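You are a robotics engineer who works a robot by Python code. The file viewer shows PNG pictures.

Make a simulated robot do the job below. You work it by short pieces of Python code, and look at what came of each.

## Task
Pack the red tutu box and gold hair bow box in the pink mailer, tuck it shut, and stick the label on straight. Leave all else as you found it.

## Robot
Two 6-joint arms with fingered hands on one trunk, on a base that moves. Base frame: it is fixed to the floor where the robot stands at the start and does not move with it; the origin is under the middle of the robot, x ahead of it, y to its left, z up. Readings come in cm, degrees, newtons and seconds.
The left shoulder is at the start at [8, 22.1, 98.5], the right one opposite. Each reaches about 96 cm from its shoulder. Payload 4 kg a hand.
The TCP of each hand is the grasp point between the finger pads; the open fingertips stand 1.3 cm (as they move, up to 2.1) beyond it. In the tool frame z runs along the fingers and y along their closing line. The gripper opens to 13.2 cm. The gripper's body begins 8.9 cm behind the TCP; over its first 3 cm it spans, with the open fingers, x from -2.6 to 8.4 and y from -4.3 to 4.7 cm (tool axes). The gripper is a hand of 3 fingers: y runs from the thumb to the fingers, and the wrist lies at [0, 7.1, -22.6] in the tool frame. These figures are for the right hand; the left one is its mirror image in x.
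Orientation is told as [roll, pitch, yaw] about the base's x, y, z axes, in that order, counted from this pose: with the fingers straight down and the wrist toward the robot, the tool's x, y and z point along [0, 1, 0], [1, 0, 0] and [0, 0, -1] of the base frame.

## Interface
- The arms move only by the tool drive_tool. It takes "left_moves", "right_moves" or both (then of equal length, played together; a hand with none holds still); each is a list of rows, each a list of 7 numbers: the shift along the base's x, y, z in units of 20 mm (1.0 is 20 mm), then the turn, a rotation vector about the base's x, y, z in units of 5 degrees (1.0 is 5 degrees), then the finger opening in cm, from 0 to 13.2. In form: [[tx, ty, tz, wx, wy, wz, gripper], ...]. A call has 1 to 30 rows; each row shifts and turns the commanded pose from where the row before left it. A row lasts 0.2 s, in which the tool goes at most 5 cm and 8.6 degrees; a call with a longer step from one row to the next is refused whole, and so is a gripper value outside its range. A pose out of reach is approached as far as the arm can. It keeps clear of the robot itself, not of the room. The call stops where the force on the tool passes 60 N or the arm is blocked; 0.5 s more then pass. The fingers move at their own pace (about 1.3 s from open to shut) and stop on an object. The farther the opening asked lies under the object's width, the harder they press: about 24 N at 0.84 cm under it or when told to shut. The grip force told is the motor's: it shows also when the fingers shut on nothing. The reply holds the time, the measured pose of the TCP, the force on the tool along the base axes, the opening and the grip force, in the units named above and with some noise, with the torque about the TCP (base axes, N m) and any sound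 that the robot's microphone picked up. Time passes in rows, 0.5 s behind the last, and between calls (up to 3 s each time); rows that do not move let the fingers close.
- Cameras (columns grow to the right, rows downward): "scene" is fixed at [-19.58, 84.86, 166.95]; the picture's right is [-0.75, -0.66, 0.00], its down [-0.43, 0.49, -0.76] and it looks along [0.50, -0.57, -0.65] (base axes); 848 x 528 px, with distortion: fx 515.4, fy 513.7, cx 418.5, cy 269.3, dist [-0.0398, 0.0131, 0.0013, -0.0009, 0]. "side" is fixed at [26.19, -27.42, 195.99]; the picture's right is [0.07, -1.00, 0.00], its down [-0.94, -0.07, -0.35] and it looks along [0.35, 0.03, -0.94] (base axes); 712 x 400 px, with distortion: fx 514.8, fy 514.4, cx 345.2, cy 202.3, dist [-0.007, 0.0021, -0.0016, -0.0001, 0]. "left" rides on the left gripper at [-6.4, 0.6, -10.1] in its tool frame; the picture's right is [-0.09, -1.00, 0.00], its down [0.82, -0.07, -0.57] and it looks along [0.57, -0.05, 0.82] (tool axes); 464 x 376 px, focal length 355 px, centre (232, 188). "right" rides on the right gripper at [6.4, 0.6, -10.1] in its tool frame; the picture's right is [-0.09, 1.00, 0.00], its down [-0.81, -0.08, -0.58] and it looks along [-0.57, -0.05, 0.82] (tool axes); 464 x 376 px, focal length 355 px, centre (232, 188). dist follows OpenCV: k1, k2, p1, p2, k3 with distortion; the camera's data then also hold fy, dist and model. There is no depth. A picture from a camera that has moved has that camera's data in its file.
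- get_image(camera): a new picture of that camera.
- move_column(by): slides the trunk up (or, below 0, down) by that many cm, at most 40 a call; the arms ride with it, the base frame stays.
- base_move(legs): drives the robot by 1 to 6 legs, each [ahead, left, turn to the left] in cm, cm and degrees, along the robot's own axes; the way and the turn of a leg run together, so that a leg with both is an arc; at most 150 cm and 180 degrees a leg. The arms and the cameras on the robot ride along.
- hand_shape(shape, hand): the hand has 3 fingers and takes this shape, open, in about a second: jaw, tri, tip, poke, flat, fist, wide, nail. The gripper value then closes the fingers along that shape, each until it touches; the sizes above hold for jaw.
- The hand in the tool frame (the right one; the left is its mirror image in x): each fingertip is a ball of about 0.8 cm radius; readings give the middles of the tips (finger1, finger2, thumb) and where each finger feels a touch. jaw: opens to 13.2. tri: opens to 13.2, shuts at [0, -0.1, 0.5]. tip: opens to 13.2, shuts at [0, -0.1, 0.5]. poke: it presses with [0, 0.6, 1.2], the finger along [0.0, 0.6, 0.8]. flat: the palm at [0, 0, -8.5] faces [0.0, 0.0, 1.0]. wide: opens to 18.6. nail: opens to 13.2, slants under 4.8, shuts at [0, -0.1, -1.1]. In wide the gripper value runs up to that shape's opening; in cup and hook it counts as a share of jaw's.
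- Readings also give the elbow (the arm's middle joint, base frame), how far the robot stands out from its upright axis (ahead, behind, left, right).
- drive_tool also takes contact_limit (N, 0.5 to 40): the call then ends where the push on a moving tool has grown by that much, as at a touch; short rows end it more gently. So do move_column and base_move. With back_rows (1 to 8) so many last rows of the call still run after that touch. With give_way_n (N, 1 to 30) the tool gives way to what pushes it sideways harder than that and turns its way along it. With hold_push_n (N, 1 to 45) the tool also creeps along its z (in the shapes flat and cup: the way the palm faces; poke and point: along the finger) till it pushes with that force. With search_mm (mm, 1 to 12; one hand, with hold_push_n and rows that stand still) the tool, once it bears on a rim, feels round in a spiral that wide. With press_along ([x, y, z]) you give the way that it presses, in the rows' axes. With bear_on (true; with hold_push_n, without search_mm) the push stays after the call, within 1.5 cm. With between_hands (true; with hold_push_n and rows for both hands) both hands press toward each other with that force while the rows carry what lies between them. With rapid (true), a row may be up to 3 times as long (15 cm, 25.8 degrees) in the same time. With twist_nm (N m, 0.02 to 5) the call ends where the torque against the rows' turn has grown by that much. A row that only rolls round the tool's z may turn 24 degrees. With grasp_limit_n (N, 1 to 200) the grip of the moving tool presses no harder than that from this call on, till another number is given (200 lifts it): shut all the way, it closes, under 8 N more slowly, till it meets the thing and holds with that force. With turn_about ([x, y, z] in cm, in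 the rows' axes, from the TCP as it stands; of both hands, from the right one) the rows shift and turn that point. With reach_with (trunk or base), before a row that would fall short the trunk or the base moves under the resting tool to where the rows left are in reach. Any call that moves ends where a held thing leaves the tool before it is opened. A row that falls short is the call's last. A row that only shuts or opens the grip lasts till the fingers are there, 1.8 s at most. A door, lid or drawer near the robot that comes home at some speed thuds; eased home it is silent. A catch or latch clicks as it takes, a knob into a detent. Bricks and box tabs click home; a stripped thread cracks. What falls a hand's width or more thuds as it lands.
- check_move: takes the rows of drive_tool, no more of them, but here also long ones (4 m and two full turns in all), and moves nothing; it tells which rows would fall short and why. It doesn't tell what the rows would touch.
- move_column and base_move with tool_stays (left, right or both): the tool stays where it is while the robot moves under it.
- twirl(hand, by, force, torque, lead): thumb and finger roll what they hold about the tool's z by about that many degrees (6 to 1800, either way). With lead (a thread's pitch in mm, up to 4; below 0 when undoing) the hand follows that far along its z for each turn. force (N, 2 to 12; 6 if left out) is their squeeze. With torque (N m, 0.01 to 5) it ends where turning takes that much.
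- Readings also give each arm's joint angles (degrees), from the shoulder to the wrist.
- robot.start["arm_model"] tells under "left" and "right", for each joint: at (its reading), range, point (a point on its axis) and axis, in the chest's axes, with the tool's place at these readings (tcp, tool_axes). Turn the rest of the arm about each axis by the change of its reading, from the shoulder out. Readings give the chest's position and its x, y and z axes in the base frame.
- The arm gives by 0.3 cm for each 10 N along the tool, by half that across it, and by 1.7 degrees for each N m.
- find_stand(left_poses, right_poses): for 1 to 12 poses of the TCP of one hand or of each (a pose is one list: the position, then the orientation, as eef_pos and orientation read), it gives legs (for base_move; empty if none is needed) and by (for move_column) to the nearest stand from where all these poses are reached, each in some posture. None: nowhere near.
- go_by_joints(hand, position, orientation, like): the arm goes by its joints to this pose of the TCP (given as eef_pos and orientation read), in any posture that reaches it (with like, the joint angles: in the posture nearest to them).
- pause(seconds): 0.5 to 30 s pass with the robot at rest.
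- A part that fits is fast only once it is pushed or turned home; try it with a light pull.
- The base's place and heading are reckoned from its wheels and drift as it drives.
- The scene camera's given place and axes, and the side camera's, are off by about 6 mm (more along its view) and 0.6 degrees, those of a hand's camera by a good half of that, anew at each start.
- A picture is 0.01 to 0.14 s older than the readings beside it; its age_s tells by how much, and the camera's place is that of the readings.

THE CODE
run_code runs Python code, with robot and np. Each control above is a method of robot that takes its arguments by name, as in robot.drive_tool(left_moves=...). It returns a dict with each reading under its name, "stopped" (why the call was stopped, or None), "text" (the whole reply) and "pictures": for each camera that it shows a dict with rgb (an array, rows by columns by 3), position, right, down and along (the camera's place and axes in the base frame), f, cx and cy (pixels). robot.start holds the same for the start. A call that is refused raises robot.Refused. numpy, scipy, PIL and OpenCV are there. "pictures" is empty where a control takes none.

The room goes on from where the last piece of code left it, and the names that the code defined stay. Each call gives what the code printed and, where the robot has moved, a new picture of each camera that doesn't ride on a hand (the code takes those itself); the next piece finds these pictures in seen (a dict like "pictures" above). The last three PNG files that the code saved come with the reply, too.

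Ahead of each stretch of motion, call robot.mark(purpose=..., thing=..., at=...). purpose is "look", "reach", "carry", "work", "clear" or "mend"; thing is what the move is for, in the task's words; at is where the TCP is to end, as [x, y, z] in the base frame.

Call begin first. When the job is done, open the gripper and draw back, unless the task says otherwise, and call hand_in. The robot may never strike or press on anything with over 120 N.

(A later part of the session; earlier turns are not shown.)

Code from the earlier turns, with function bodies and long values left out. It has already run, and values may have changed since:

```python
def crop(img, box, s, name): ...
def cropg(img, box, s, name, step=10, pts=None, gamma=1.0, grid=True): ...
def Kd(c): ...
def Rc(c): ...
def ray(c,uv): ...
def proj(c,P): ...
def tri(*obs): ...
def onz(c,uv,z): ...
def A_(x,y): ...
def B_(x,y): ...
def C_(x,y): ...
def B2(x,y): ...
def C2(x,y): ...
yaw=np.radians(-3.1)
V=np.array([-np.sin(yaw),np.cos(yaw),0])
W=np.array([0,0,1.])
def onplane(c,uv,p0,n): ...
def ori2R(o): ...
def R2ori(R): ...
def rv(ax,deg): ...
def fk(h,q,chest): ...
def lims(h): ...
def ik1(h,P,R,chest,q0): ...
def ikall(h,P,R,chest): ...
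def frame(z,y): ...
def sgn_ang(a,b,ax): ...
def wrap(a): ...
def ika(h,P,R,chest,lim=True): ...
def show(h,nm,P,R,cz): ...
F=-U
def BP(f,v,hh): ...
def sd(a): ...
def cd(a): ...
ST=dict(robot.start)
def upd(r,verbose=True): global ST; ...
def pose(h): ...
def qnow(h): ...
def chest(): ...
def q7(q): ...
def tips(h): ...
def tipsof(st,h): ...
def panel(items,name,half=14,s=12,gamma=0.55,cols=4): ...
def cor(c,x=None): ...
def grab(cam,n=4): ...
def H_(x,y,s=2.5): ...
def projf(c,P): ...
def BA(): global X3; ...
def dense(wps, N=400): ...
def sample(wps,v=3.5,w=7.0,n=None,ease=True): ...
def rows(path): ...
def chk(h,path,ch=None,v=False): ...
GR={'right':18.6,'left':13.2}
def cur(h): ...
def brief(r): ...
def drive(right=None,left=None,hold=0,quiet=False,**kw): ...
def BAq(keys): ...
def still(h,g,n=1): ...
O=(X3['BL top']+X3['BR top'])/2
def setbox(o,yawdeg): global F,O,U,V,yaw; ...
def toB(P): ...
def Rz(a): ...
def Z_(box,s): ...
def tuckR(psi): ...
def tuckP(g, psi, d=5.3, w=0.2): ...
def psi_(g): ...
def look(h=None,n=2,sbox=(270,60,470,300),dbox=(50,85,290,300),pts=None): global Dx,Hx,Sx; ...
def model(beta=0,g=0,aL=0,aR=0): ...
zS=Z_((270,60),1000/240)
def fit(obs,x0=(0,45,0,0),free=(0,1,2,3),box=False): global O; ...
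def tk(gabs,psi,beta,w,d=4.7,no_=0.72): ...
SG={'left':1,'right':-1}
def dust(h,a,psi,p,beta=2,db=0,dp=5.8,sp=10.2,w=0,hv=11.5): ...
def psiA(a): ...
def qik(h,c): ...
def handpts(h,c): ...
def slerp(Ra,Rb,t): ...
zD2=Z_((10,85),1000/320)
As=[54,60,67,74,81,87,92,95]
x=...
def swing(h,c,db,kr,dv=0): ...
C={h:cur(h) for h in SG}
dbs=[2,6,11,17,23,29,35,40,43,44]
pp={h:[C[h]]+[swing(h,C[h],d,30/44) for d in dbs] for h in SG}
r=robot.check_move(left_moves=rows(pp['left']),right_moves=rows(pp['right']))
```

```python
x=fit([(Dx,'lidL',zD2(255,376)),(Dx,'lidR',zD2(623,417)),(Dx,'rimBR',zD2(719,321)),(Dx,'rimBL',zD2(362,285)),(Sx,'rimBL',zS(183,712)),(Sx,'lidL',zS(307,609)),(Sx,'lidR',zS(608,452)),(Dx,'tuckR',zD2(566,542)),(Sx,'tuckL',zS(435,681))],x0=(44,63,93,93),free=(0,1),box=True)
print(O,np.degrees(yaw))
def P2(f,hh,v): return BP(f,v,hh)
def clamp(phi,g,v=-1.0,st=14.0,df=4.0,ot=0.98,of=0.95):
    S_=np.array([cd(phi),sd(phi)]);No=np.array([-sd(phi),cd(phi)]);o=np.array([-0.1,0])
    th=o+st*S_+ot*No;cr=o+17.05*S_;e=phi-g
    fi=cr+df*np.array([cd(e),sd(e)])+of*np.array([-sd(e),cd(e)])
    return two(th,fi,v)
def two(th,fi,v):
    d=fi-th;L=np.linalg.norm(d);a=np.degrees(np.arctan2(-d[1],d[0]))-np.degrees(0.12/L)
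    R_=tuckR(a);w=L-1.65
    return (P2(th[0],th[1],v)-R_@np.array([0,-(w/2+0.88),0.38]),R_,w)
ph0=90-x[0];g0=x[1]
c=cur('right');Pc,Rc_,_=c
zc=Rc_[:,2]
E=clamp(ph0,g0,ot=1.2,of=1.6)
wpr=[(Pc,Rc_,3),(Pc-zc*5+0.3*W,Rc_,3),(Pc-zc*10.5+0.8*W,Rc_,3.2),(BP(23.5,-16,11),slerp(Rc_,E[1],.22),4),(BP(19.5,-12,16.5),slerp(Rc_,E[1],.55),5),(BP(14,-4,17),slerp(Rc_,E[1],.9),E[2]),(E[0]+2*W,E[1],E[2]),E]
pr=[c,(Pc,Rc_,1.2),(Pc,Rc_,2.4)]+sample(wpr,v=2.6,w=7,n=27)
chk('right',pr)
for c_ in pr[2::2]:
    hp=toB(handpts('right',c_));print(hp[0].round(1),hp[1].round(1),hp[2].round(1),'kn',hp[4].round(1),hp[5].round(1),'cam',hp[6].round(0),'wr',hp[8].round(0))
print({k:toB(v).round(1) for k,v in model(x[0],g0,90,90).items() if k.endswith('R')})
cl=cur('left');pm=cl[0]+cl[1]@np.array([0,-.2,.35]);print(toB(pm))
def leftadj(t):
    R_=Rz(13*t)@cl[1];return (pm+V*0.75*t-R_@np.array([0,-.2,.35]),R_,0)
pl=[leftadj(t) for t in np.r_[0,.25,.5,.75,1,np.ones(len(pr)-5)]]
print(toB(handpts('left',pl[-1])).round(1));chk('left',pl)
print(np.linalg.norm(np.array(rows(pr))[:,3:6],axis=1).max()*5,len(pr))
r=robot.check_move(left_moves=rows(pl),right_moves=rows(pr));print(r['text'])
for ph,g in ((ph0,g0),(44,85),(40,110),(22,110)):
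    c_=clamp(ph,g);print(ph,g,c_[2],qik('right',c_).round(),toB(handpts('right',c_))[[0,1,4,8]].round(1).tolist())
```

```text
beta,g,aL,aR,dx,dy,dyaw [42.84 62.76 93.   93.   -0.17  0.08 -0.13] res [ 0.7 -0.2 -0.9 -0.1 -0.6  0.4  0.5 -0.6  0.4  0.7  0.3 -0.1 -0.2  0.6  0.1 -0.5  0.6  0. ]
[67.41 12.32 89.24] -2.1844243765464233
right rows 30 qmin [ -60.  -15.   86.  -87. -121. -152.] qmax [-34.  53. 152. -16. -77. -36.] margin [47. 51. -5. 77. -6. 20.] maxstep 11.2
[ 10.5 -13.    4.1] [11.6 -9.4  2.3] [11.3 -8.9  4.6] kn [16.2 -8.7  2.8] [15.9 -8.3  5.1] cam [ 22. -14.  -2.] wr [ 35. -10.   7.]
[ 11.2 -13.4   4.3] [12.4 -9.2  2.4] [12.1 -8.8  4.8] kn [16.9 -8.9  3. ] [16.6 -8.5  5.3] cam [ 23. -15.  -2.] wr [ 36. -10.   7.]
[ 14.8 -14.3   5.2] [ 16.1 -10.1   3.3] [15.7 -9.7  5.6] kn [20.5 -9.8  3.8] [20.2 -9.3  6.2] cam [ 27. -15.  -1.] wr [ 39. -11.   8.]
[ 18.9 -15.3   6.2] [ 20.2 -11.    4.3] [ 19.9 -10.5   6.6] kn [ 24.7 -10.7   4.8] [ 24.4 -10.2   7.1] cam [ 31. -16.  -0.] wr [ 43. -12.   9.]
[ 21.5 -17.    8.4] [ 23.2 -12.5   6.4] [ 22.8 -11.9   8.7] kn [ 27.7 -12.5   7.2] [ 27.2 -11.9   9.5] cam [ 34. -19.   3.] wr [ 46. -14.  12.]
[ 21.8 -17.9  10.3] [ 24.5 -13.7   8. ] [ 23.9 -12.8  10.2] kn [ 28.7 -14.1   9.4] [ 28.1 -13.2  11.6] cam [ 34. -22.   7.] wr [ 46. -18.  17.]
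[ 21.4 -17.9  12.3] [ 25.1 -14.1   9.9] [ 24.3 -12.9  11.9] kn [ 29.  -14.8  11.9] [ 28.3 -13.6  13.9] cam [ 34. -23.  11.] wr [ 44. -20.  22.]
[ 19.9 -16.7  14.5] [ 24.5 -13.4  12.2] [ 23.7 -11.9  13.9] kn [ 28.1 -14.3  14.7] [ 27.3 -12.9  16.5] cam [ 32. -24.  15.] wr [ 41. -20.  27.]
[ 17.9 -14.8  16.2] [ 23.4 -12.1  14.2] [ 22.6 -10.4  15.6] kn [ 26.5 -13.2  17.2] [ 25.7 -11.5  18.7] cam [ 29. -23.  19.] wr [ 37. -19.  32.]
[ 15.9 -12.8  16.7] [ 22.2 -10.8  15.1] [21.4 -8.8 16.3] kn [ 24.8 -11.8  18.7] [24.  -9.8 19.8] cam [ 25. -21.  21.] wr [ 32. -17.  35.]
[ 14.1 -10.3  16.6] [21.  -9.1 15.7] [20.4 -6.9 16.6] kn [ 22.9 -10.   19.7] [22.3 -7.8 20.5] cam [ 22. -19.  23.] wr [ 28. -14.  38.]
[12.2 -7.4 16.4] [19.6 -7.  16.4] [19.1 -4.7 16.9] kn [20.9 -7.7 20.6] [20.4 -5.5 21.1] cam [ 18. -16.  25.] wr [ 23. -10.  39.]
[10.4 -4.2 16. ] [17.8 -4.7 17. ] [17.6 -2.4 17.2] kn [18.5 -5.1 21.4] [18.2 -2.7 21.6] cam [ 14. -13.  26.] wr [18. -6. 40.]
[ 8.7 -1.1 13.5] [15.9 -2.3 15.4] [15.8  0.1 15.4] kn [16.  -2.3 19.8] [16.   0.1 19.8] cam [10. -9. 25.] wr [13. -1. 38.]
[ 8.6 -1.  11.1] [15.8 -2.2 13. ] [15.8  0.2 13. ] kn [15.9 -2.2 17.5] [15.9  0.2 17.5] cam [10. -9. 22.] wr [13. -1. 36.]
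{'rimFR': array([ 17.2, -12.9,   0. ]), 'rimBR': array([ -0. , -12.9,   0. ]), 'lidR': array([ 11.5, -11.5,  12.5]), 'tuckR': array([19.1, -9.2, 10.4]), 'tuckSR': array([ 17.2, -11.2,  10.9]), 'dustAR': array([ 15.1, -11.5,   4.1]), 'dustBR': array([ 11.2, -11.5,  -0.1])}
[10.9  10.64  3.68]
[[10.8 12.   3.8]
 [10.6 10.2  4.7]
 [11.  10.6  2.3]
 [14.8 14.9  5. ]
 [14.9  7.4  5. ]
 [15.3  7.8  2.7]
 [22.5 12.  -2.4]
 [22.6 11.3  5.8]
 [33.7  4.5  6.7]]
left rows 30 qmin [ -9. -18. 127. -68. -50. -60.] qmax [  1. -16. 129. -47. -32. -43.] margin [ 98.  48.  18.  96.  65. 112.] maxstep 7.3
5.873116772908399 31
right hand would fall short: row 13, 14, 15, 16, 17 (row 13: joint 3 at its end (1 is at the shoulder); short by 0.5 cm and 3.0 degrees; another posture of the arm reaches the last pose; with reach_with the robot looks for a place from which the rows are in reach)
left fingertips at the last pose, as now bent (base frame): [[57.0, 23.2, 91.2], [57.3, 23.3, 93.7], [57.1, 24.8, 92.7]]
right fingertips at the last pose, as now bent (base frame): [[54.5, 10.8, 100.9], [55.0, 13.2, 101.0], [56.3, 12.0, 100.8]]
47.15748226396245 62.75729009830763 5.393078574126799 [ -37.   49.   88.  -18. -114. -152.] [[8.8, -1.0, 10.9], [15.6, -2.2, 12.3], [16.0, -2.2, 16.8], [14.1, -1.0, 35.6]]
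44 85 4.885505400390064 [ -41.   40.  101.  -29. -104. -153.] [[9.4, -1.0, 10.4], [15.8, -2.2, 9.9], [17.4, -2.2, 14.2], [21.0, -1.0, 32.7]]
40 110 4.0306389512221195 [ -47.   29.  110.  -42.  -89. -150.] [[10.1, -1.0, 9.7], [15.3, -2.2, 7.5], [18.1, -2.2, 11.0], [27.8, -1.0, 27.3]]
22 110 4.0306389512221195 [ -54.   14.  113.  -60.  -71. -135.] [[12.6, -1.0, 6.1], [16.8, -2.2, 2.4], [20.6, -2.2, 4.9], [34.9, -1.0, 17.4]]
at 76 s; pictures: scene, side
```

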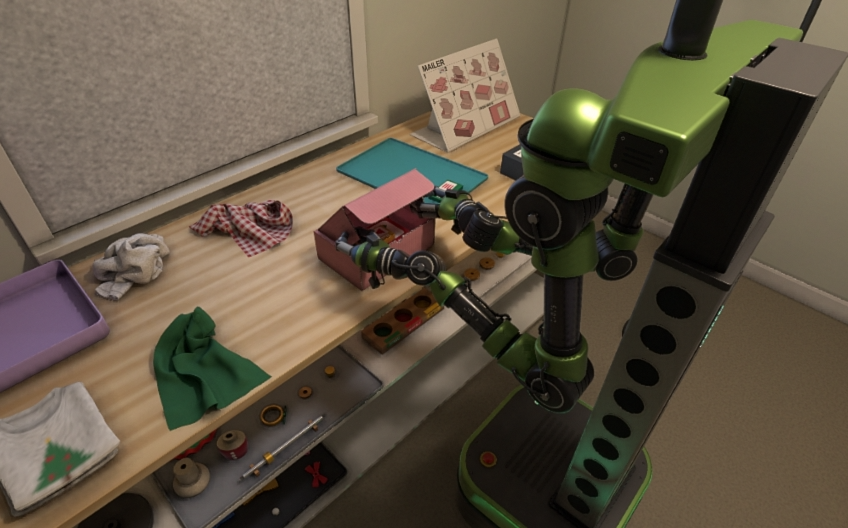

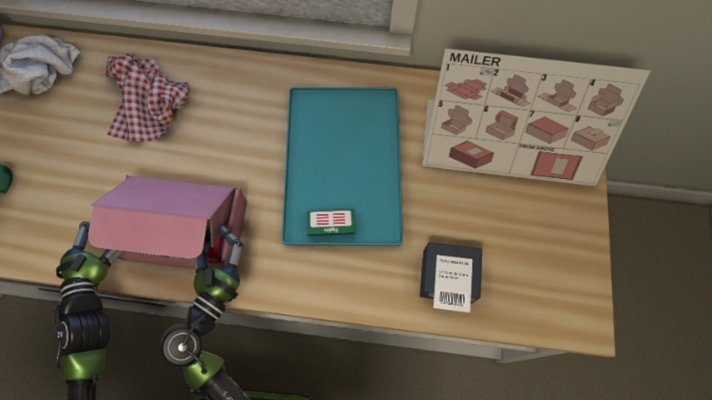

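```python
KW=dict(st=14.7,df=4.2)
E=clamp(ph0,74,ot=1.15,**KW);print(E[2],R2ori(E[1]),qik('right',E).round())
Rm=tuckR(12)
wpr=[(Pc,Rc_,3),(Pc-zc*3.5+0.2*W,Rc_,3),(BP(17.6,-14.0,4.8),Rc_,3),(BP(17.3,-19.5,6.8),slerp(Rc_,Rm,.12),3.2),(BP(15,-20,12.5),slerp(Rc_,Rm,.42),4),(BP(13.5,-14,16.3),slerp(Rc_,Rm,.72),E[2]),(BP(12.8,-5,16.2),slerp(Rc_,Rm,.97),E[2]),(E[0]+2.2*W,tuckR(6),E[2]),E]
pr=[c,(Pc,Rc_,1.2),(Pc,Rc_,2.4)]+sample(wpr,v=2.6,w=7,n=27)
chk('right',pr)
for c_ in pr[4::2]:
    hp=toB(handpts('right',c_));print(hp[0].round(1),hp[1].round(1),hp[2].round(1),'kn',hp[4].round(1),hp[5].round(1),'cam',hp[6].round(0),'wr',hp[8].round(0))
r=robot.check_move(left_moves=rows(pl),right_moves=rows(pr));print(r['text'])
```

```text
4.968469251760274 [  0.    -0.11 177.82] [ -40.   43.   98.  -27. -108. -154.]
right rows 30 qmin [ -52.  -16.   98.  -84. -108. -158.] qmax [-28.  43. 145. -27. -68. -36.] margin [55. 50.  2. 80.  7. 14.] maxstep 11.7
[ 11.1 -13.3   4.4] [12.4 -9.1  2.5] [12.1 -8.7  4.8] kn [16.9 -8.8  3. ] [16.6 -8.3  5.3] cam [ 23. -14.  -2.] wr [ 36. -10.   7.]
[ 14.5 -14.3   5. ] [ 15.7 -10.1   3.1] [15.4 -9.7  5.4] kn [20.2 -9.8  3.6] [19.9 -9.4  6. ] cam [ 26. -15.  -1.] wr [ 39. -11.   8.]
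[ 16.6 -17.2   5.3] [ 17.9 -13.1   3.4] [ 17.5 -12.6   5.7] kn [ 22.3 -12.8   3.9] [ 22.  -12.3   6.3] cam [ 28. -19.  -1.] wr [ 41. -14.   8.]
[ 16.2 -21.    6.7] [ 17.9 -17.    4.5] [ 17.5 -16.3   6.8] kn [ 22.3 -17.    5.4] [ 21.9 -16.3   7.6] cam [ 28. -24.   1.] wr [ 41. -19.  11.]
[ 15.4 -21.8   9. ] [ 17.9 -18.1   6.4] [ 17.3 -17.    8.5] kn [ 22.2 -18.4   7.7] [ 21.6 -17.3   9.8] cam [ 28. -26.   5.] wr [ 40. -21.  15.]
[ 14.  -21.8  11.5] [ 17.3 -18.5   8.6] [ 16.6 -17.1  10.5] kn [ 21.4 -19.   10.4] [ 20.7 -17.6  12.2] cam [ 26. -28.  10.] wr [ 38. -22.  20.]
[ 12.7 -21.6  13.6] [ 16.7 -18.8  10.5] [ 16.1 -17.2  12.1] kn [ 20.6 -19.5  12.7] [ 20.  -17.8  14.3] cam [ 24. -29.  14.] wr [ 35. -23.  24.]
[ 11.7 -19.8  15.6] [ 16.6 -17.6  12.4] [ 16.  -15.7  13.7] kn [ 20.1 -18.3  15.1] [ 19.5 -16.4  16.4] cam [ 23. -28.  18.] wr [ 33. -22.  28.]
[ 10.8 -16.6  17. ] [ 16.5 -15.1  13.9] [ 15.9 -13.   14.9] kn [ 19.7 -15.8  17. ] [ 19.2 -13.6  18. ] cam [ 21. -25.  21.] wr [ 31. -19.  32.]
[ 10.2 -12.9  17.1] [ 16.3 -12.5  14.4] [ 15.9 -10.2  15. ] kn [ 19.1 -12.9  17.8] [ 18.8 -10.6  18.4] cam [ 19. -22.  23.] wr [ 29. -15.  34.]
[ 9.8 -8.6 16.8] [16.1 -9.1 14.7] [15.9 -6.7 15. ] kn [18.6 -9.4 18.4] [18.5 -7.  18.7] cam [ 17. -17.  25.] wr [ 27. -10.  36.]
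[ 9.4 -4.3 16.4] [15.9 -5.4 14.9] [15.8 -3.  14.9] kn [18.1 -5.4 18.8] [18.  -3.  18.8] cam [ 16. -12.  26.] wr [25. -5. 37.]
[ 9.1 -1.  14. ] [15.6 -2.2 13.3] [15.6  0.2 13.3] kn [17.4 -2.2 17.4] [17.4  0.2 17.4] cam [14. -9. 24.] wr [22. -1. 36.]
[ 9.1 -1.  11.5] [15.7 -2.2 11.5] [15.7  0.2 11.5] kn [17.  -2.2 15.8] [17.   0.2 15.8] cam [13. -9. 22.] wr [19. -1. 35.]
every row is in reach
left fingertips at the last pose, as now bent (base frame): [[57.0, 23.2, 91.2], [57.3, 23.3, 93.7], [57.1, 24.8, 92.7]]
right fingertips at the last pose, as now bent (base frame): [[54.4, 10.8, 100.2], [54.7, 13.2, 100.3], [56.1, 12.0, 100.5]]
at 76 s; pictures: scene, side
```

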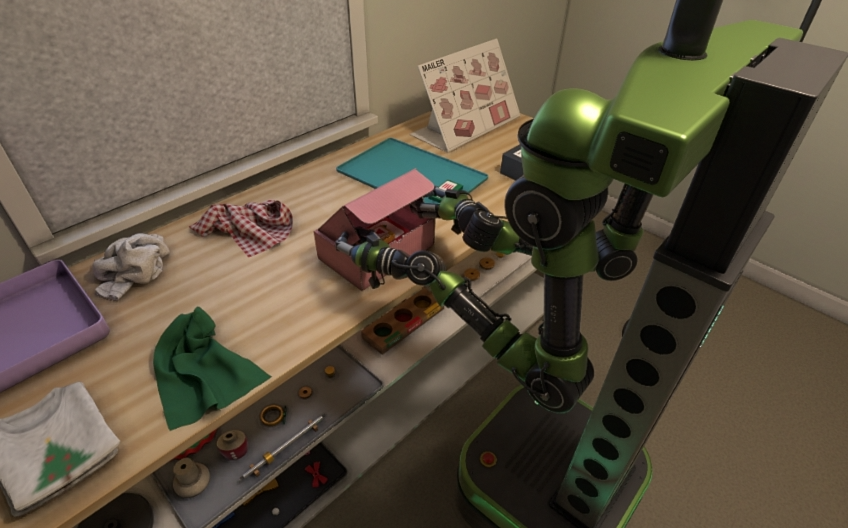

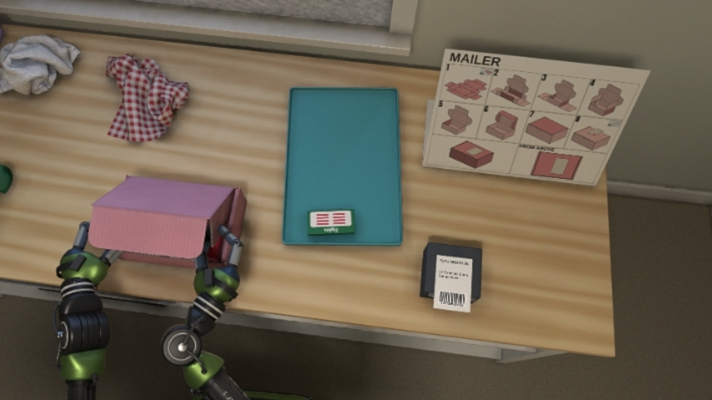

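```python
wpr2=wpr[:-1]
pr=[c,(Pc,Rc_,1.2),(Pc,Rc_,2.4)]+sample(wpr2,v=2.6,w=7,n=24)
pl=[leftadj(t) for t in np.r_[0,.25,.5,.75,1,np.ones(len(pr)-5)]]
robot.mark(purpose='reach',thing='lid and tuck flap of the pink mailer',at=E[0].tolist())
drive(right=pr,left=pl,hold=2)
for h in SG: print(h,toB(tips(h)))
look('both',pts=np.array(list(model(x[0],g0,90,90).values())),dbox=(10,85,330,330))
```

```text
t: 82.7
left_eef_pos: [56.57, 23.93, 92.76]
left_orientation: [79.3, 8.8, -95.2]
left_wrist_force: [-1.5, -2.2, 3.7]
left_mean force: [-1.25, -0.94, 3.4]
left_wrist_torque: [-0.15, -0.1, 0.02]
left_width: 0.08
left_gripper_force: 15.7
left_fingertips: [[-1.21, 0.7, 0.34], [1.21, 0.46, 0.47], [0.07, -1.04, 0.35]]
left_touch: [[-1.22, 0.14, 0.38], [1.11, -0.23, 0.45], [0.11, -0.34, 0.45]]
left_joint angles: [-8.8, -16.9, 0.0, 127.8, -67.5, -49.6, -43.9]
right_eef_pos: [55.11, 12.06, 102.92]
right_orientation: [0.7, 5.4, 178.1]
right_wrist_force: [-0.5, 0.7, -0.8]
right_mean force: [0.08, 0.5, -0.13]
right_wrist_torque: [0.01, -0.01, -0.02]
right_width: 4.88
right_gripper_force: 0.1
right_fingertips: [[1.15, 3.18, 0.57], [-1.22, 3.23, 0.5], [0.03, -3.31, 0.37]]
right_joint angles: [-42.4, 42.4, 0.0, 101.9, -31.7, -106.0, -155.5]
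left joints allow a turn about the tool's z of: [50.0, -280.0]
right joints allow a turn about the tool's z of: [30.0, -20.0]
stopped: None
left [[11.2  10.68  2.17]
 [10.63 10.53  4.53]
 [10.87 12.2   3.68]]
right [[15.39 -1.9  12.82]
 [15.46  0.47 12.86]
 [ 8.96 -0.75 13.62]]
at 83 s; pictures: scene, side, b.png, c.png, a.png
```

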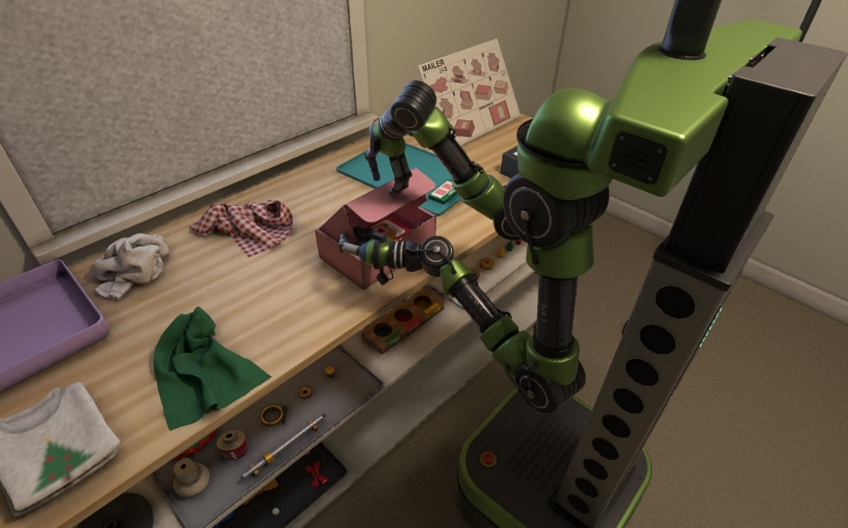

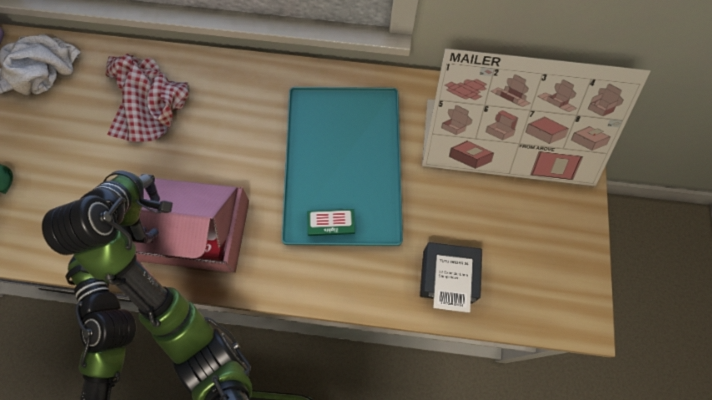

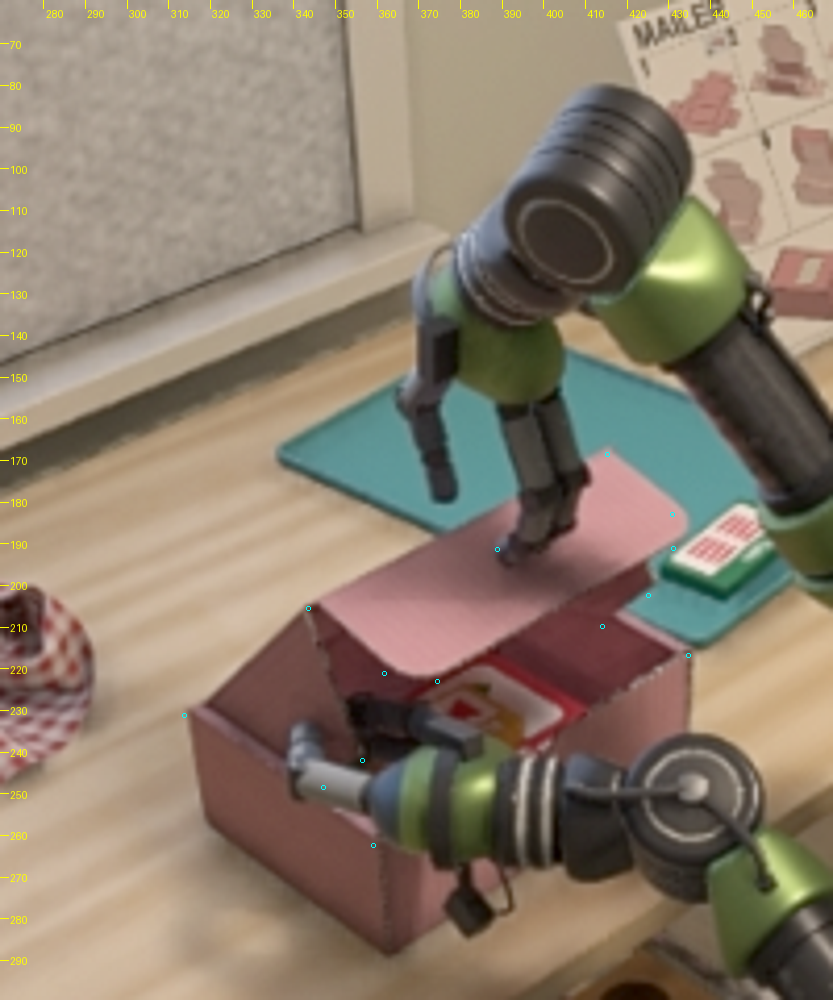

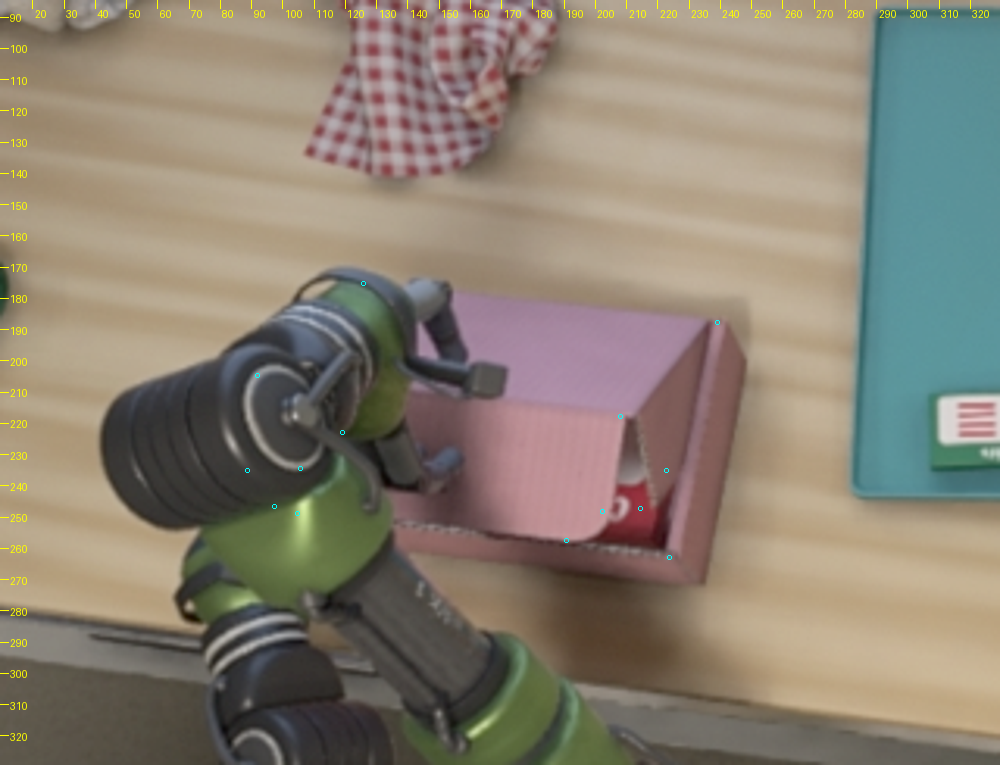

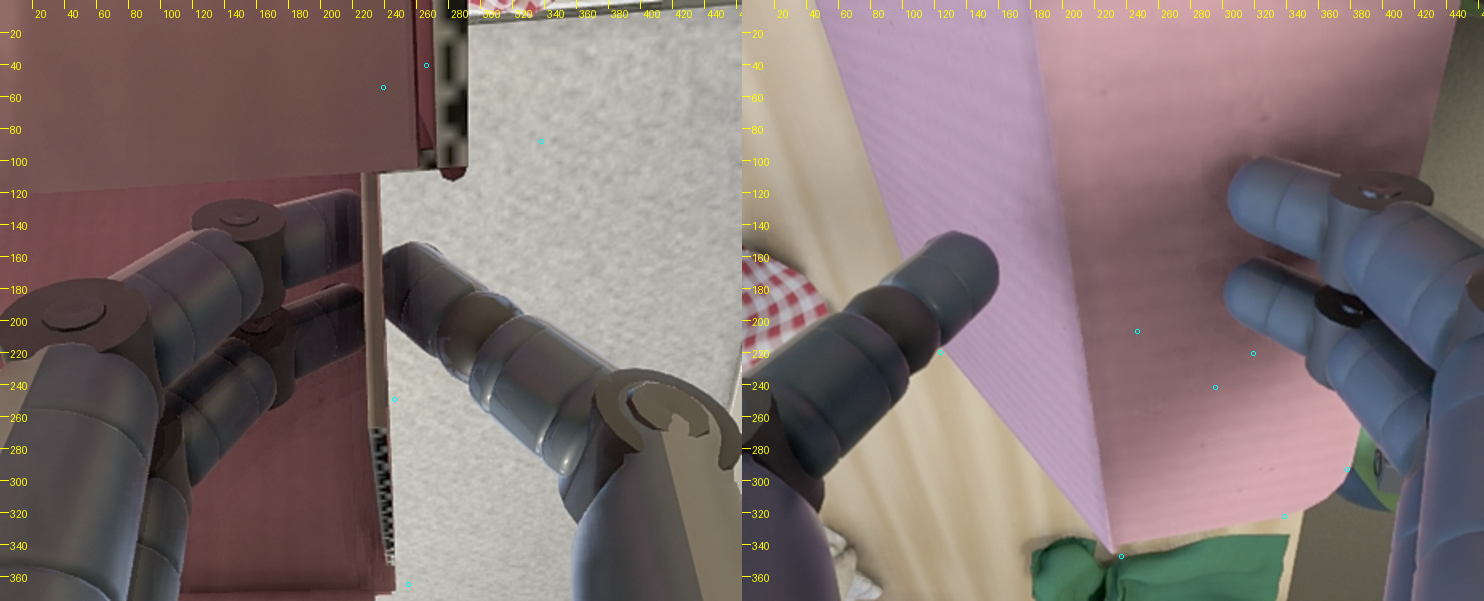

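```python
x=fit([(Dx,'lidR',zD2(631,416)),(Dx,'rimBR',zD2(727,319)),(Dx,'rimFR',zD2(680,558)),(Sx,'rimBL',zS(188,710)),(Sx,'lidL',zS(310,604)),(Sx,'lidR',zS(611,450)),(Sx,'rimFR',zS(694,653)),(Dx,'tuckR',zD2(574,541)),(Sx,'tuckL',zS(440,676)),(Hx['right'],'lidL',H_(1112-742,552,1.6))],x0=(43,63,93,93),free=(0,1),box=True)
print(O,np.degrees(yaw))
ph0=90-x[0];GR['right']=5.0
E=clamp(ph0,73,ot=1.0,**KW)
pr1=sample([cur('right'),E],v=0.7,w=2.5,ease=False)
cl=cur('left');Pl,Rl,_=cl;zl=Rl[:,2]
Rw=dust('left',0,50,45)[1];Pw=BP(13,25,11)
wpl=[(Pl,Rl,3),(Pl-zl*3.5+0.1*W,Rl,3),(BP(17.8,13.5,4.6),Rl,3),(BP(17.8,19.5,6),slerp(Rl,Rw,.25),3),(BP(15,24,9.5),slerp(Rl,Rw,.75),3),(Pw,Rw,3)]
pl2=[cl,(Pl,Rl,1.2),(Pl,Rl,2.4)]+sample(wpl,v=2.6,w=7)
chk('left',pl2)
for c_ in pl2[4::2]:
    hp=toB(handpts('left',c_));print(hp[0].round(1),hp[1].round(1),hp[2].round(1),'kn',hp[4].round(1),hp[5].round(1),'cam',hp[6].round(0),'wr',hp[8].round(0))
robot.mark(purpose='reach',thing='lid and tuck flap of the pink mailer',at=E[0].tolist())
drive(right=pr1,hold=2)
print(toB(tips('right')))
r=robot.check_move(left_moves=rows(pl2));print(r['text'])
```

```text
beta,g,aL,aR,dx,dy,dyaw [42.87 62.83 93.   93.    0.19 -0.63 -0.39] res [-0.6 -0.1 -0.3  0.9 -0.9 -0.5  0.4 -0.4  0.7 -0.4  0.3  0.2 -0.5 -0.5  0.2 -0.6  0.2 -0.1 -0.  -0.8]
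[67.6  11.69 89.24] -2.578886725360781
left rows 16 qmin [  -9.  -27.  128.  -68.  -92. -137.] qmax [ 34.  18. 142.  22. -37. -43.] margin [73. 39.  5. 96. 23. 35.] maxstep 26.8
[11.9 14.   4. ] [11.8  9.2  4.4] [12.2  9.6  2.1] kn [16.1  7.9  5. ] [16.5  8.3  2.7] cam [24. 13. -2.] wr [35.  5.  7.]
[16.  14.5  4.7] [15.8  9.8  5.1] [16.3 10.1  2.8] kn [20.1  8.4  5.7] [20.6  8.8  3.4] cam [28. 13. -2.] wr [39.  6.  7.]
[17.2 18.5  5.4] [17.3 13.8  5.8] [17.9 14.2  3.5] kn [21.7 12.7  6.6] [22.2 13.1  4.3] cam [29. 18. -0.] wr [40. 11.  9.]
[16.7 22.6  6.7] [17.4 17.9  7.1] [18.2 18.5  4.9] kn [21.6 17.4  8.5] [22.4 18.   6.3] cam [30. 24.  3.] wr [40. 18. 14.]
[14.8 24.9  8.4] [16.2 20.4  8.9] [17.2 21.2  6.9] kn [20.2 20.5 11. ] [21.2 21.2  9. ] cam [28. 28.  7.] wr [37. 24. 19.]
[12.6 26.2 10. ] [14.6 21.9 10.6] [15.8 22.9  8.8] kn [18.2 22.6 13.4] [19.4 23.5 11.5] cam [25. 31. 11.] wr [33. 28. 24.]
[11.3 26.6 10.7] [13.6 22.5 11.5] [14.9 23.6  9.8] kn [16.8 23.3 14.5] [18.1 24.4 12.8] cam [23. 33. 12.] wr [30. 30. 27.]
t: 84.6
right_eef_pos: [55.15, 11.21, 101.29]
right_orientation: [0.1, -1.7, 177.6]
right_wrist_force: [-0.2, -0.4, 1.8]
right_mean force: [-0.08, 0.1, 1.55]
right_wrist_torque: [0.0, 0.05, 0.0]
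right_width: 4.9
right_gripper_force: 0.1
right_fingertips: [[1.17, 3.34, 0.49], [-1.22, 3.33, 0.53], [0.03, -3.31, 0.37]]
right_touch: [[1.05, 3.29, 1.54], -, -]
right_joint angles: [-39.5, 43.1, 0.0, 98.7, -26.0, -109.3, -154.1]
right joints allow a turn about the tool's z of: [20.0, -20.0]
stopped: None
[[15.77 -2.23 11.66]
 [15.77  0.16 11.61]
 [ 9.12 -1.06 11.58]]
every row is in reach
left fingertips at the last pose, as now bent (base frame): [[55.0, 37.0, 99.0], [56.4, 36.0, 100.6], [56.7, 37.7, 99.8]]
at 85 s; pictures: scene, side
```

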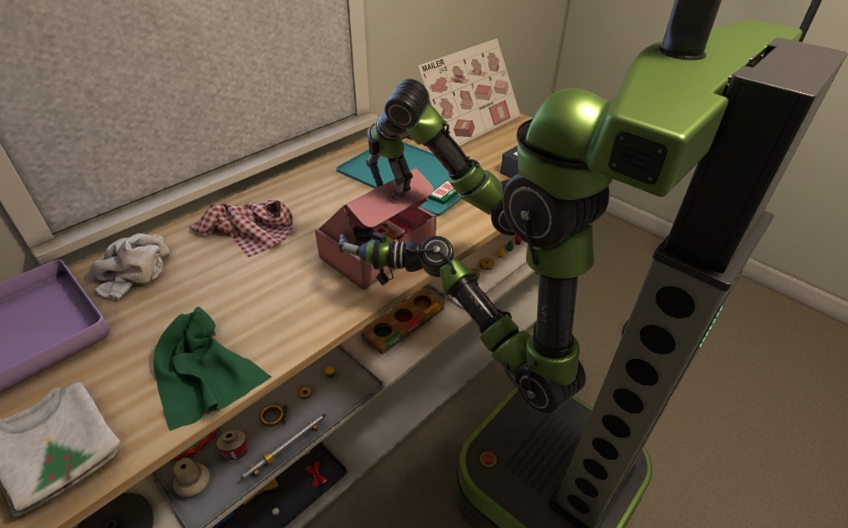

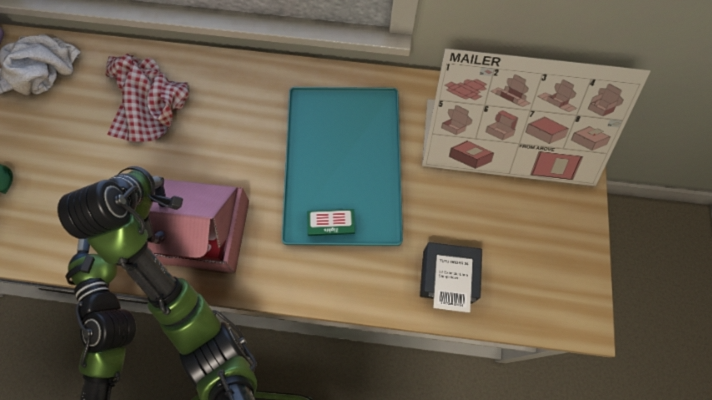

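```python
pl2=[cl,(Pl,Rl,1.2),(Pl,Rl,2.4)]+sample(wpl,v=2.0,w=6,n=18);chk('left',pl2)
robot.mark(purpose='clear',thing='dust flap of the pink mailer',at=Pw.tolist())
drive(left=pl2,hold=2)
print({k:ST.get(k) for k in ST if k.startswith('right_') and ('touch' in k or 'force' in k or 'tips' in k or 'width' in k)})
print(toB(tips('right')))
look('both',pts=np.array(list(model(x[0],73,90,90).values())),dbox=(10,85,330,330))
```

```text
left rows 21 qmin [  -9.  -27.  128.  -68.  -92. -137.] qmax [ 34.  18. 142.  22. -36. -43.] margin [73. 39.  5. 96. 23. 35.] maxstep 18.2
t: 90.5
left_eef_pos: [55.85, 37.12, 100.12]
left_orientation: [44.5, 0.2, -132.6]
left_wrist_force: [0.2, -0.1, 0.5]
left_mean force: [0.26, 0.24, 0.21]
left_wrist_torque: [0.03, -0.05, 0.04]
left_width: 3.07
left_gripper_force: 0.1
left_fingertips: [[-1.2, 2.32, 0.52], [1.25, 2.29, 0.55], [0.03, -2.4, 0.44]]
left_joint angles: [33.2, 18.1, 0.0, 128.7, 21.3, -92.2, -137.1]
left joints allow a turn about the tool's z of: [30.0, -30.0]
stopped: None
{'right_wrist_force': [-0.5, -0.4, 1.0], 'right_width': 5.04, 'right_gripper_force': 0.0, 'right_fingertips': [[1.17, 3.34, 0.49], [-1.22, 3.33, 0.53], [-0.02, -3.37, 0.46]], 'right_mean force': [0.15, -0.13, 1.19], 'right_touch': [[1.2, 3.3, 1.51], None, None]}
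[[15.76 -2.2  11.62]
 [15.76  0.19 11.57]
 [ 9.05 -0.98 11.45]]
at 91 s; pictures: scene, side, b.png, c.png, a.png
```

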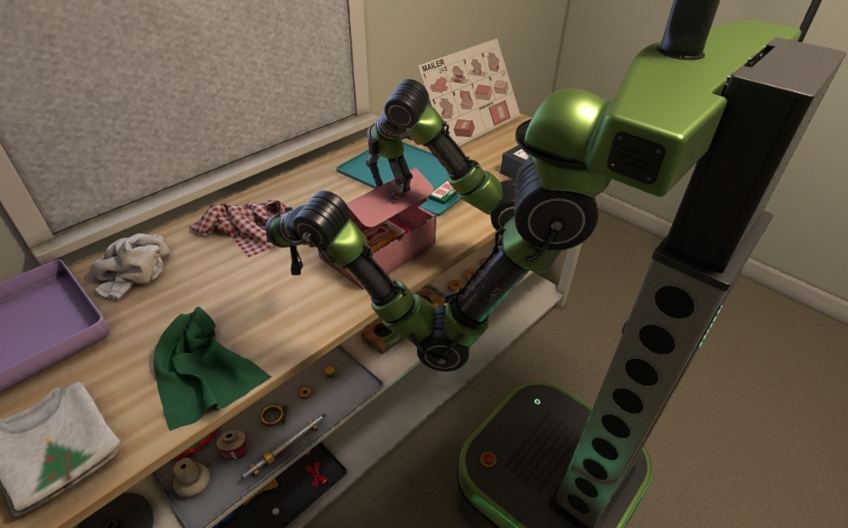

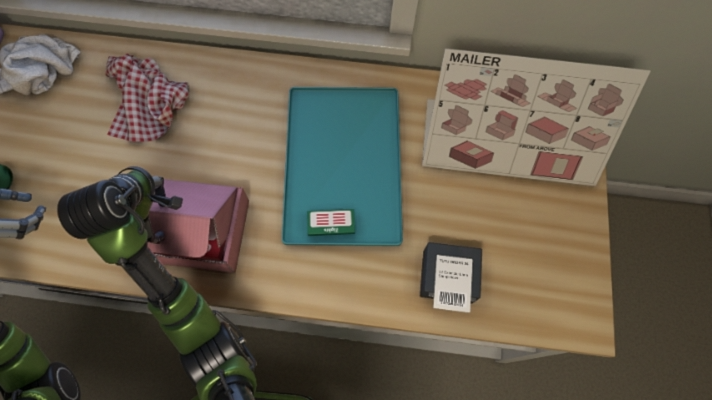

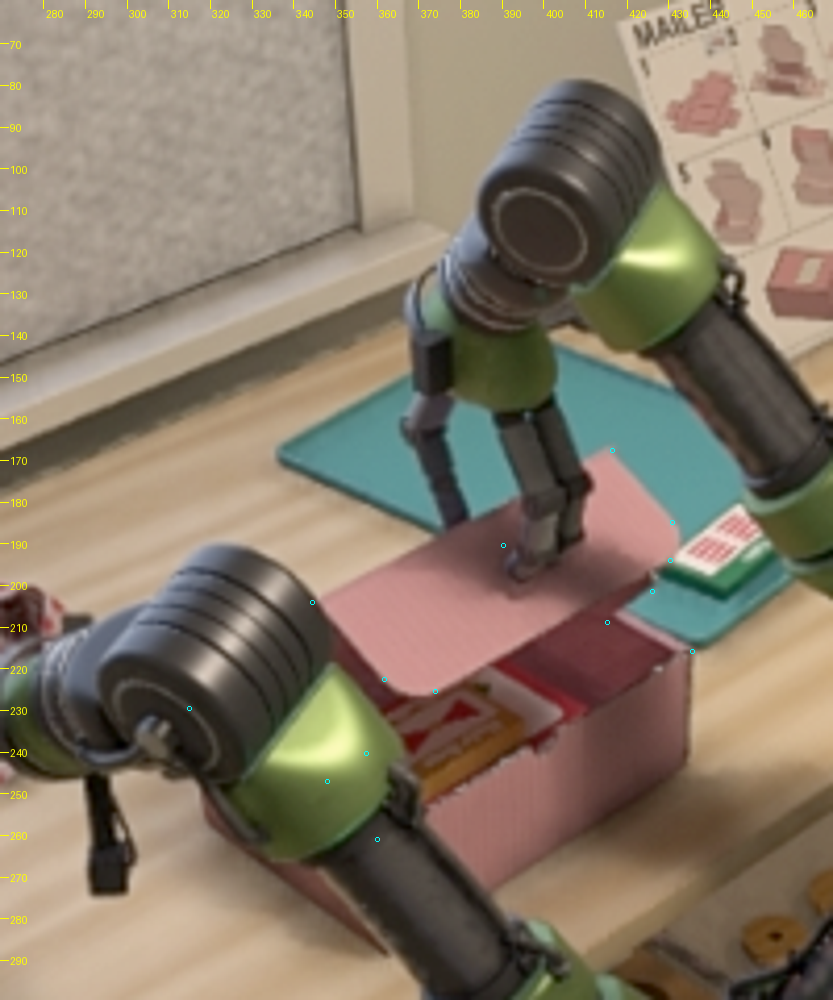

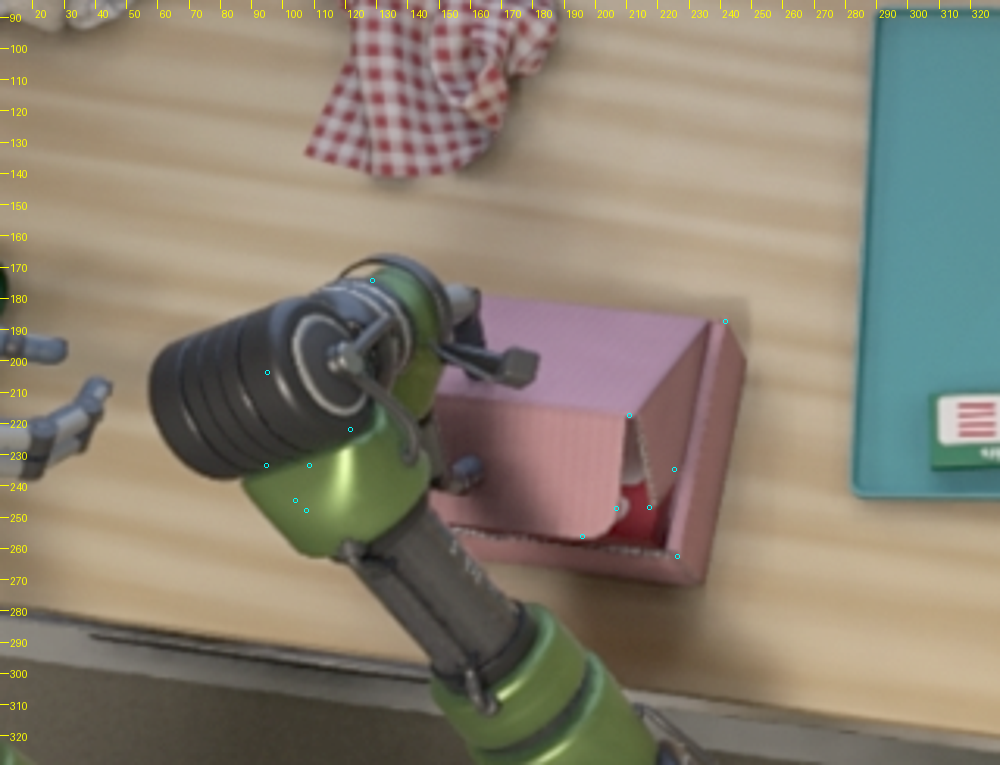

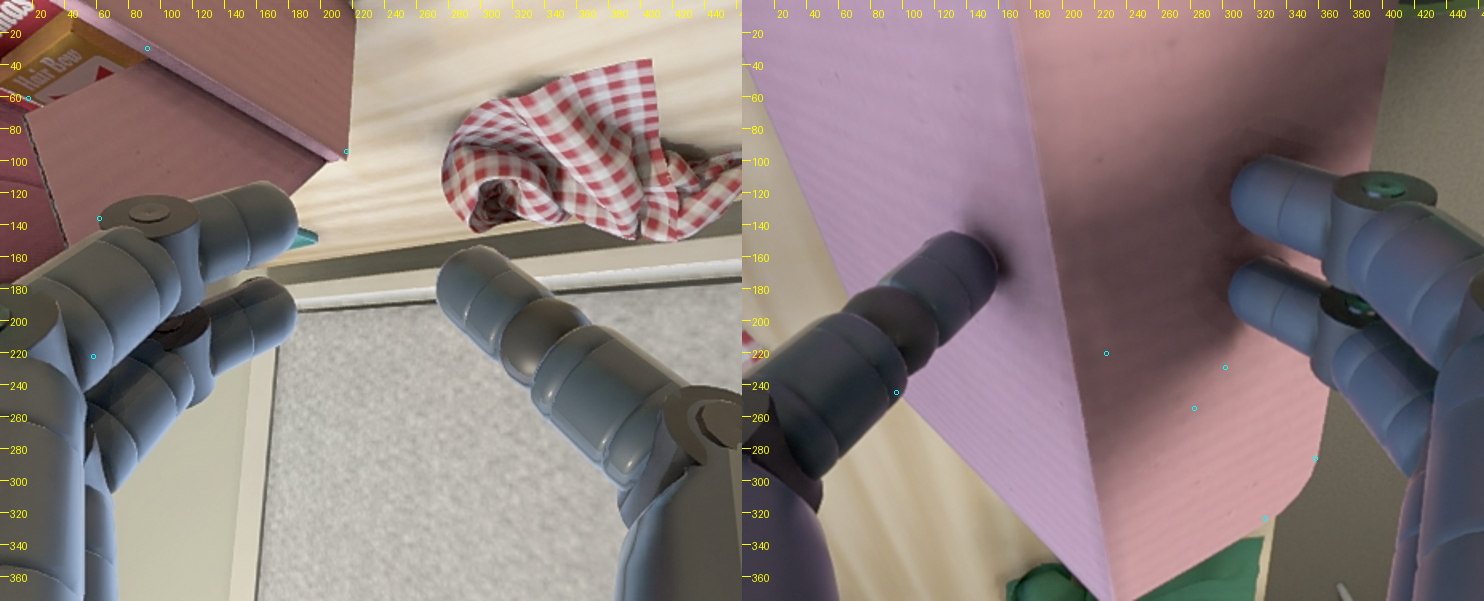

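```python
seq=[(46.5,78),(45.5,84),(44.5,90),(43,96),(41.5,102),(39.5,107),(37,110),(35,112),(33.5,112.5)]
p=[cur('right')]+[clamp(a,b,**KW) for a,b in seq];chk('right',p)
robot.mark(purpose='work',thing='tuck flap of the pink mailer',at=clamp(22,112,**KW)[0].tolist())
drive(right=p,hold=3)
print(toB(tips('right')))
look('both',pts=np.array(list(model(90-33.5,112.5,90,90).values())),dbox=(80,150,280,310),sbox=(300,140,460,300))
```

```text
right rows 9 qmin [ -53.   18.   98.  -57. -109. -154.] qmax [ -40.   43.  115.  -26.  -75. -141.] margin [ 54.  81.  32. 107.   6.  18.] maxstep 5.2
t: 93.6
right_eef_pos: [53.41, 11.26, 96.65]
right_orientation: [-0.1, 37.9, 177.5]
right_wrist_force: [-0.6, 1.5, 2.8]
right_mean force: [-1.73, 0.38, 2.72]
right_wrist_torque: [0.0, 0.06, -0.01]
right_width: 3.74
right_gripper_force: 2.7
right_fingertips: [[1.21, 2.69, 0.55], [-1.23, 2.72, 0.58], [0.02, -2.73, 0.36]]
right_touch: [[1.13, 2.57, 1.44], [-1.22, 2.53, 1.36], [0.0, -1.97, 0.6]]
right_joint angles: [-52.8, 17.7, 0.0, 115.1, -56.4, -74.5, -141.2]
right joints allow a turn about the tool's z of: [70.0, -20.0]
stopped: None
[[15.94 -2.28  5.32]
 [15.95  0.16  5.28]
 [11.78 -1.09  8.8 ]]
at 94 s; pictures: scene, side, b.png, c.png, a.png
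```

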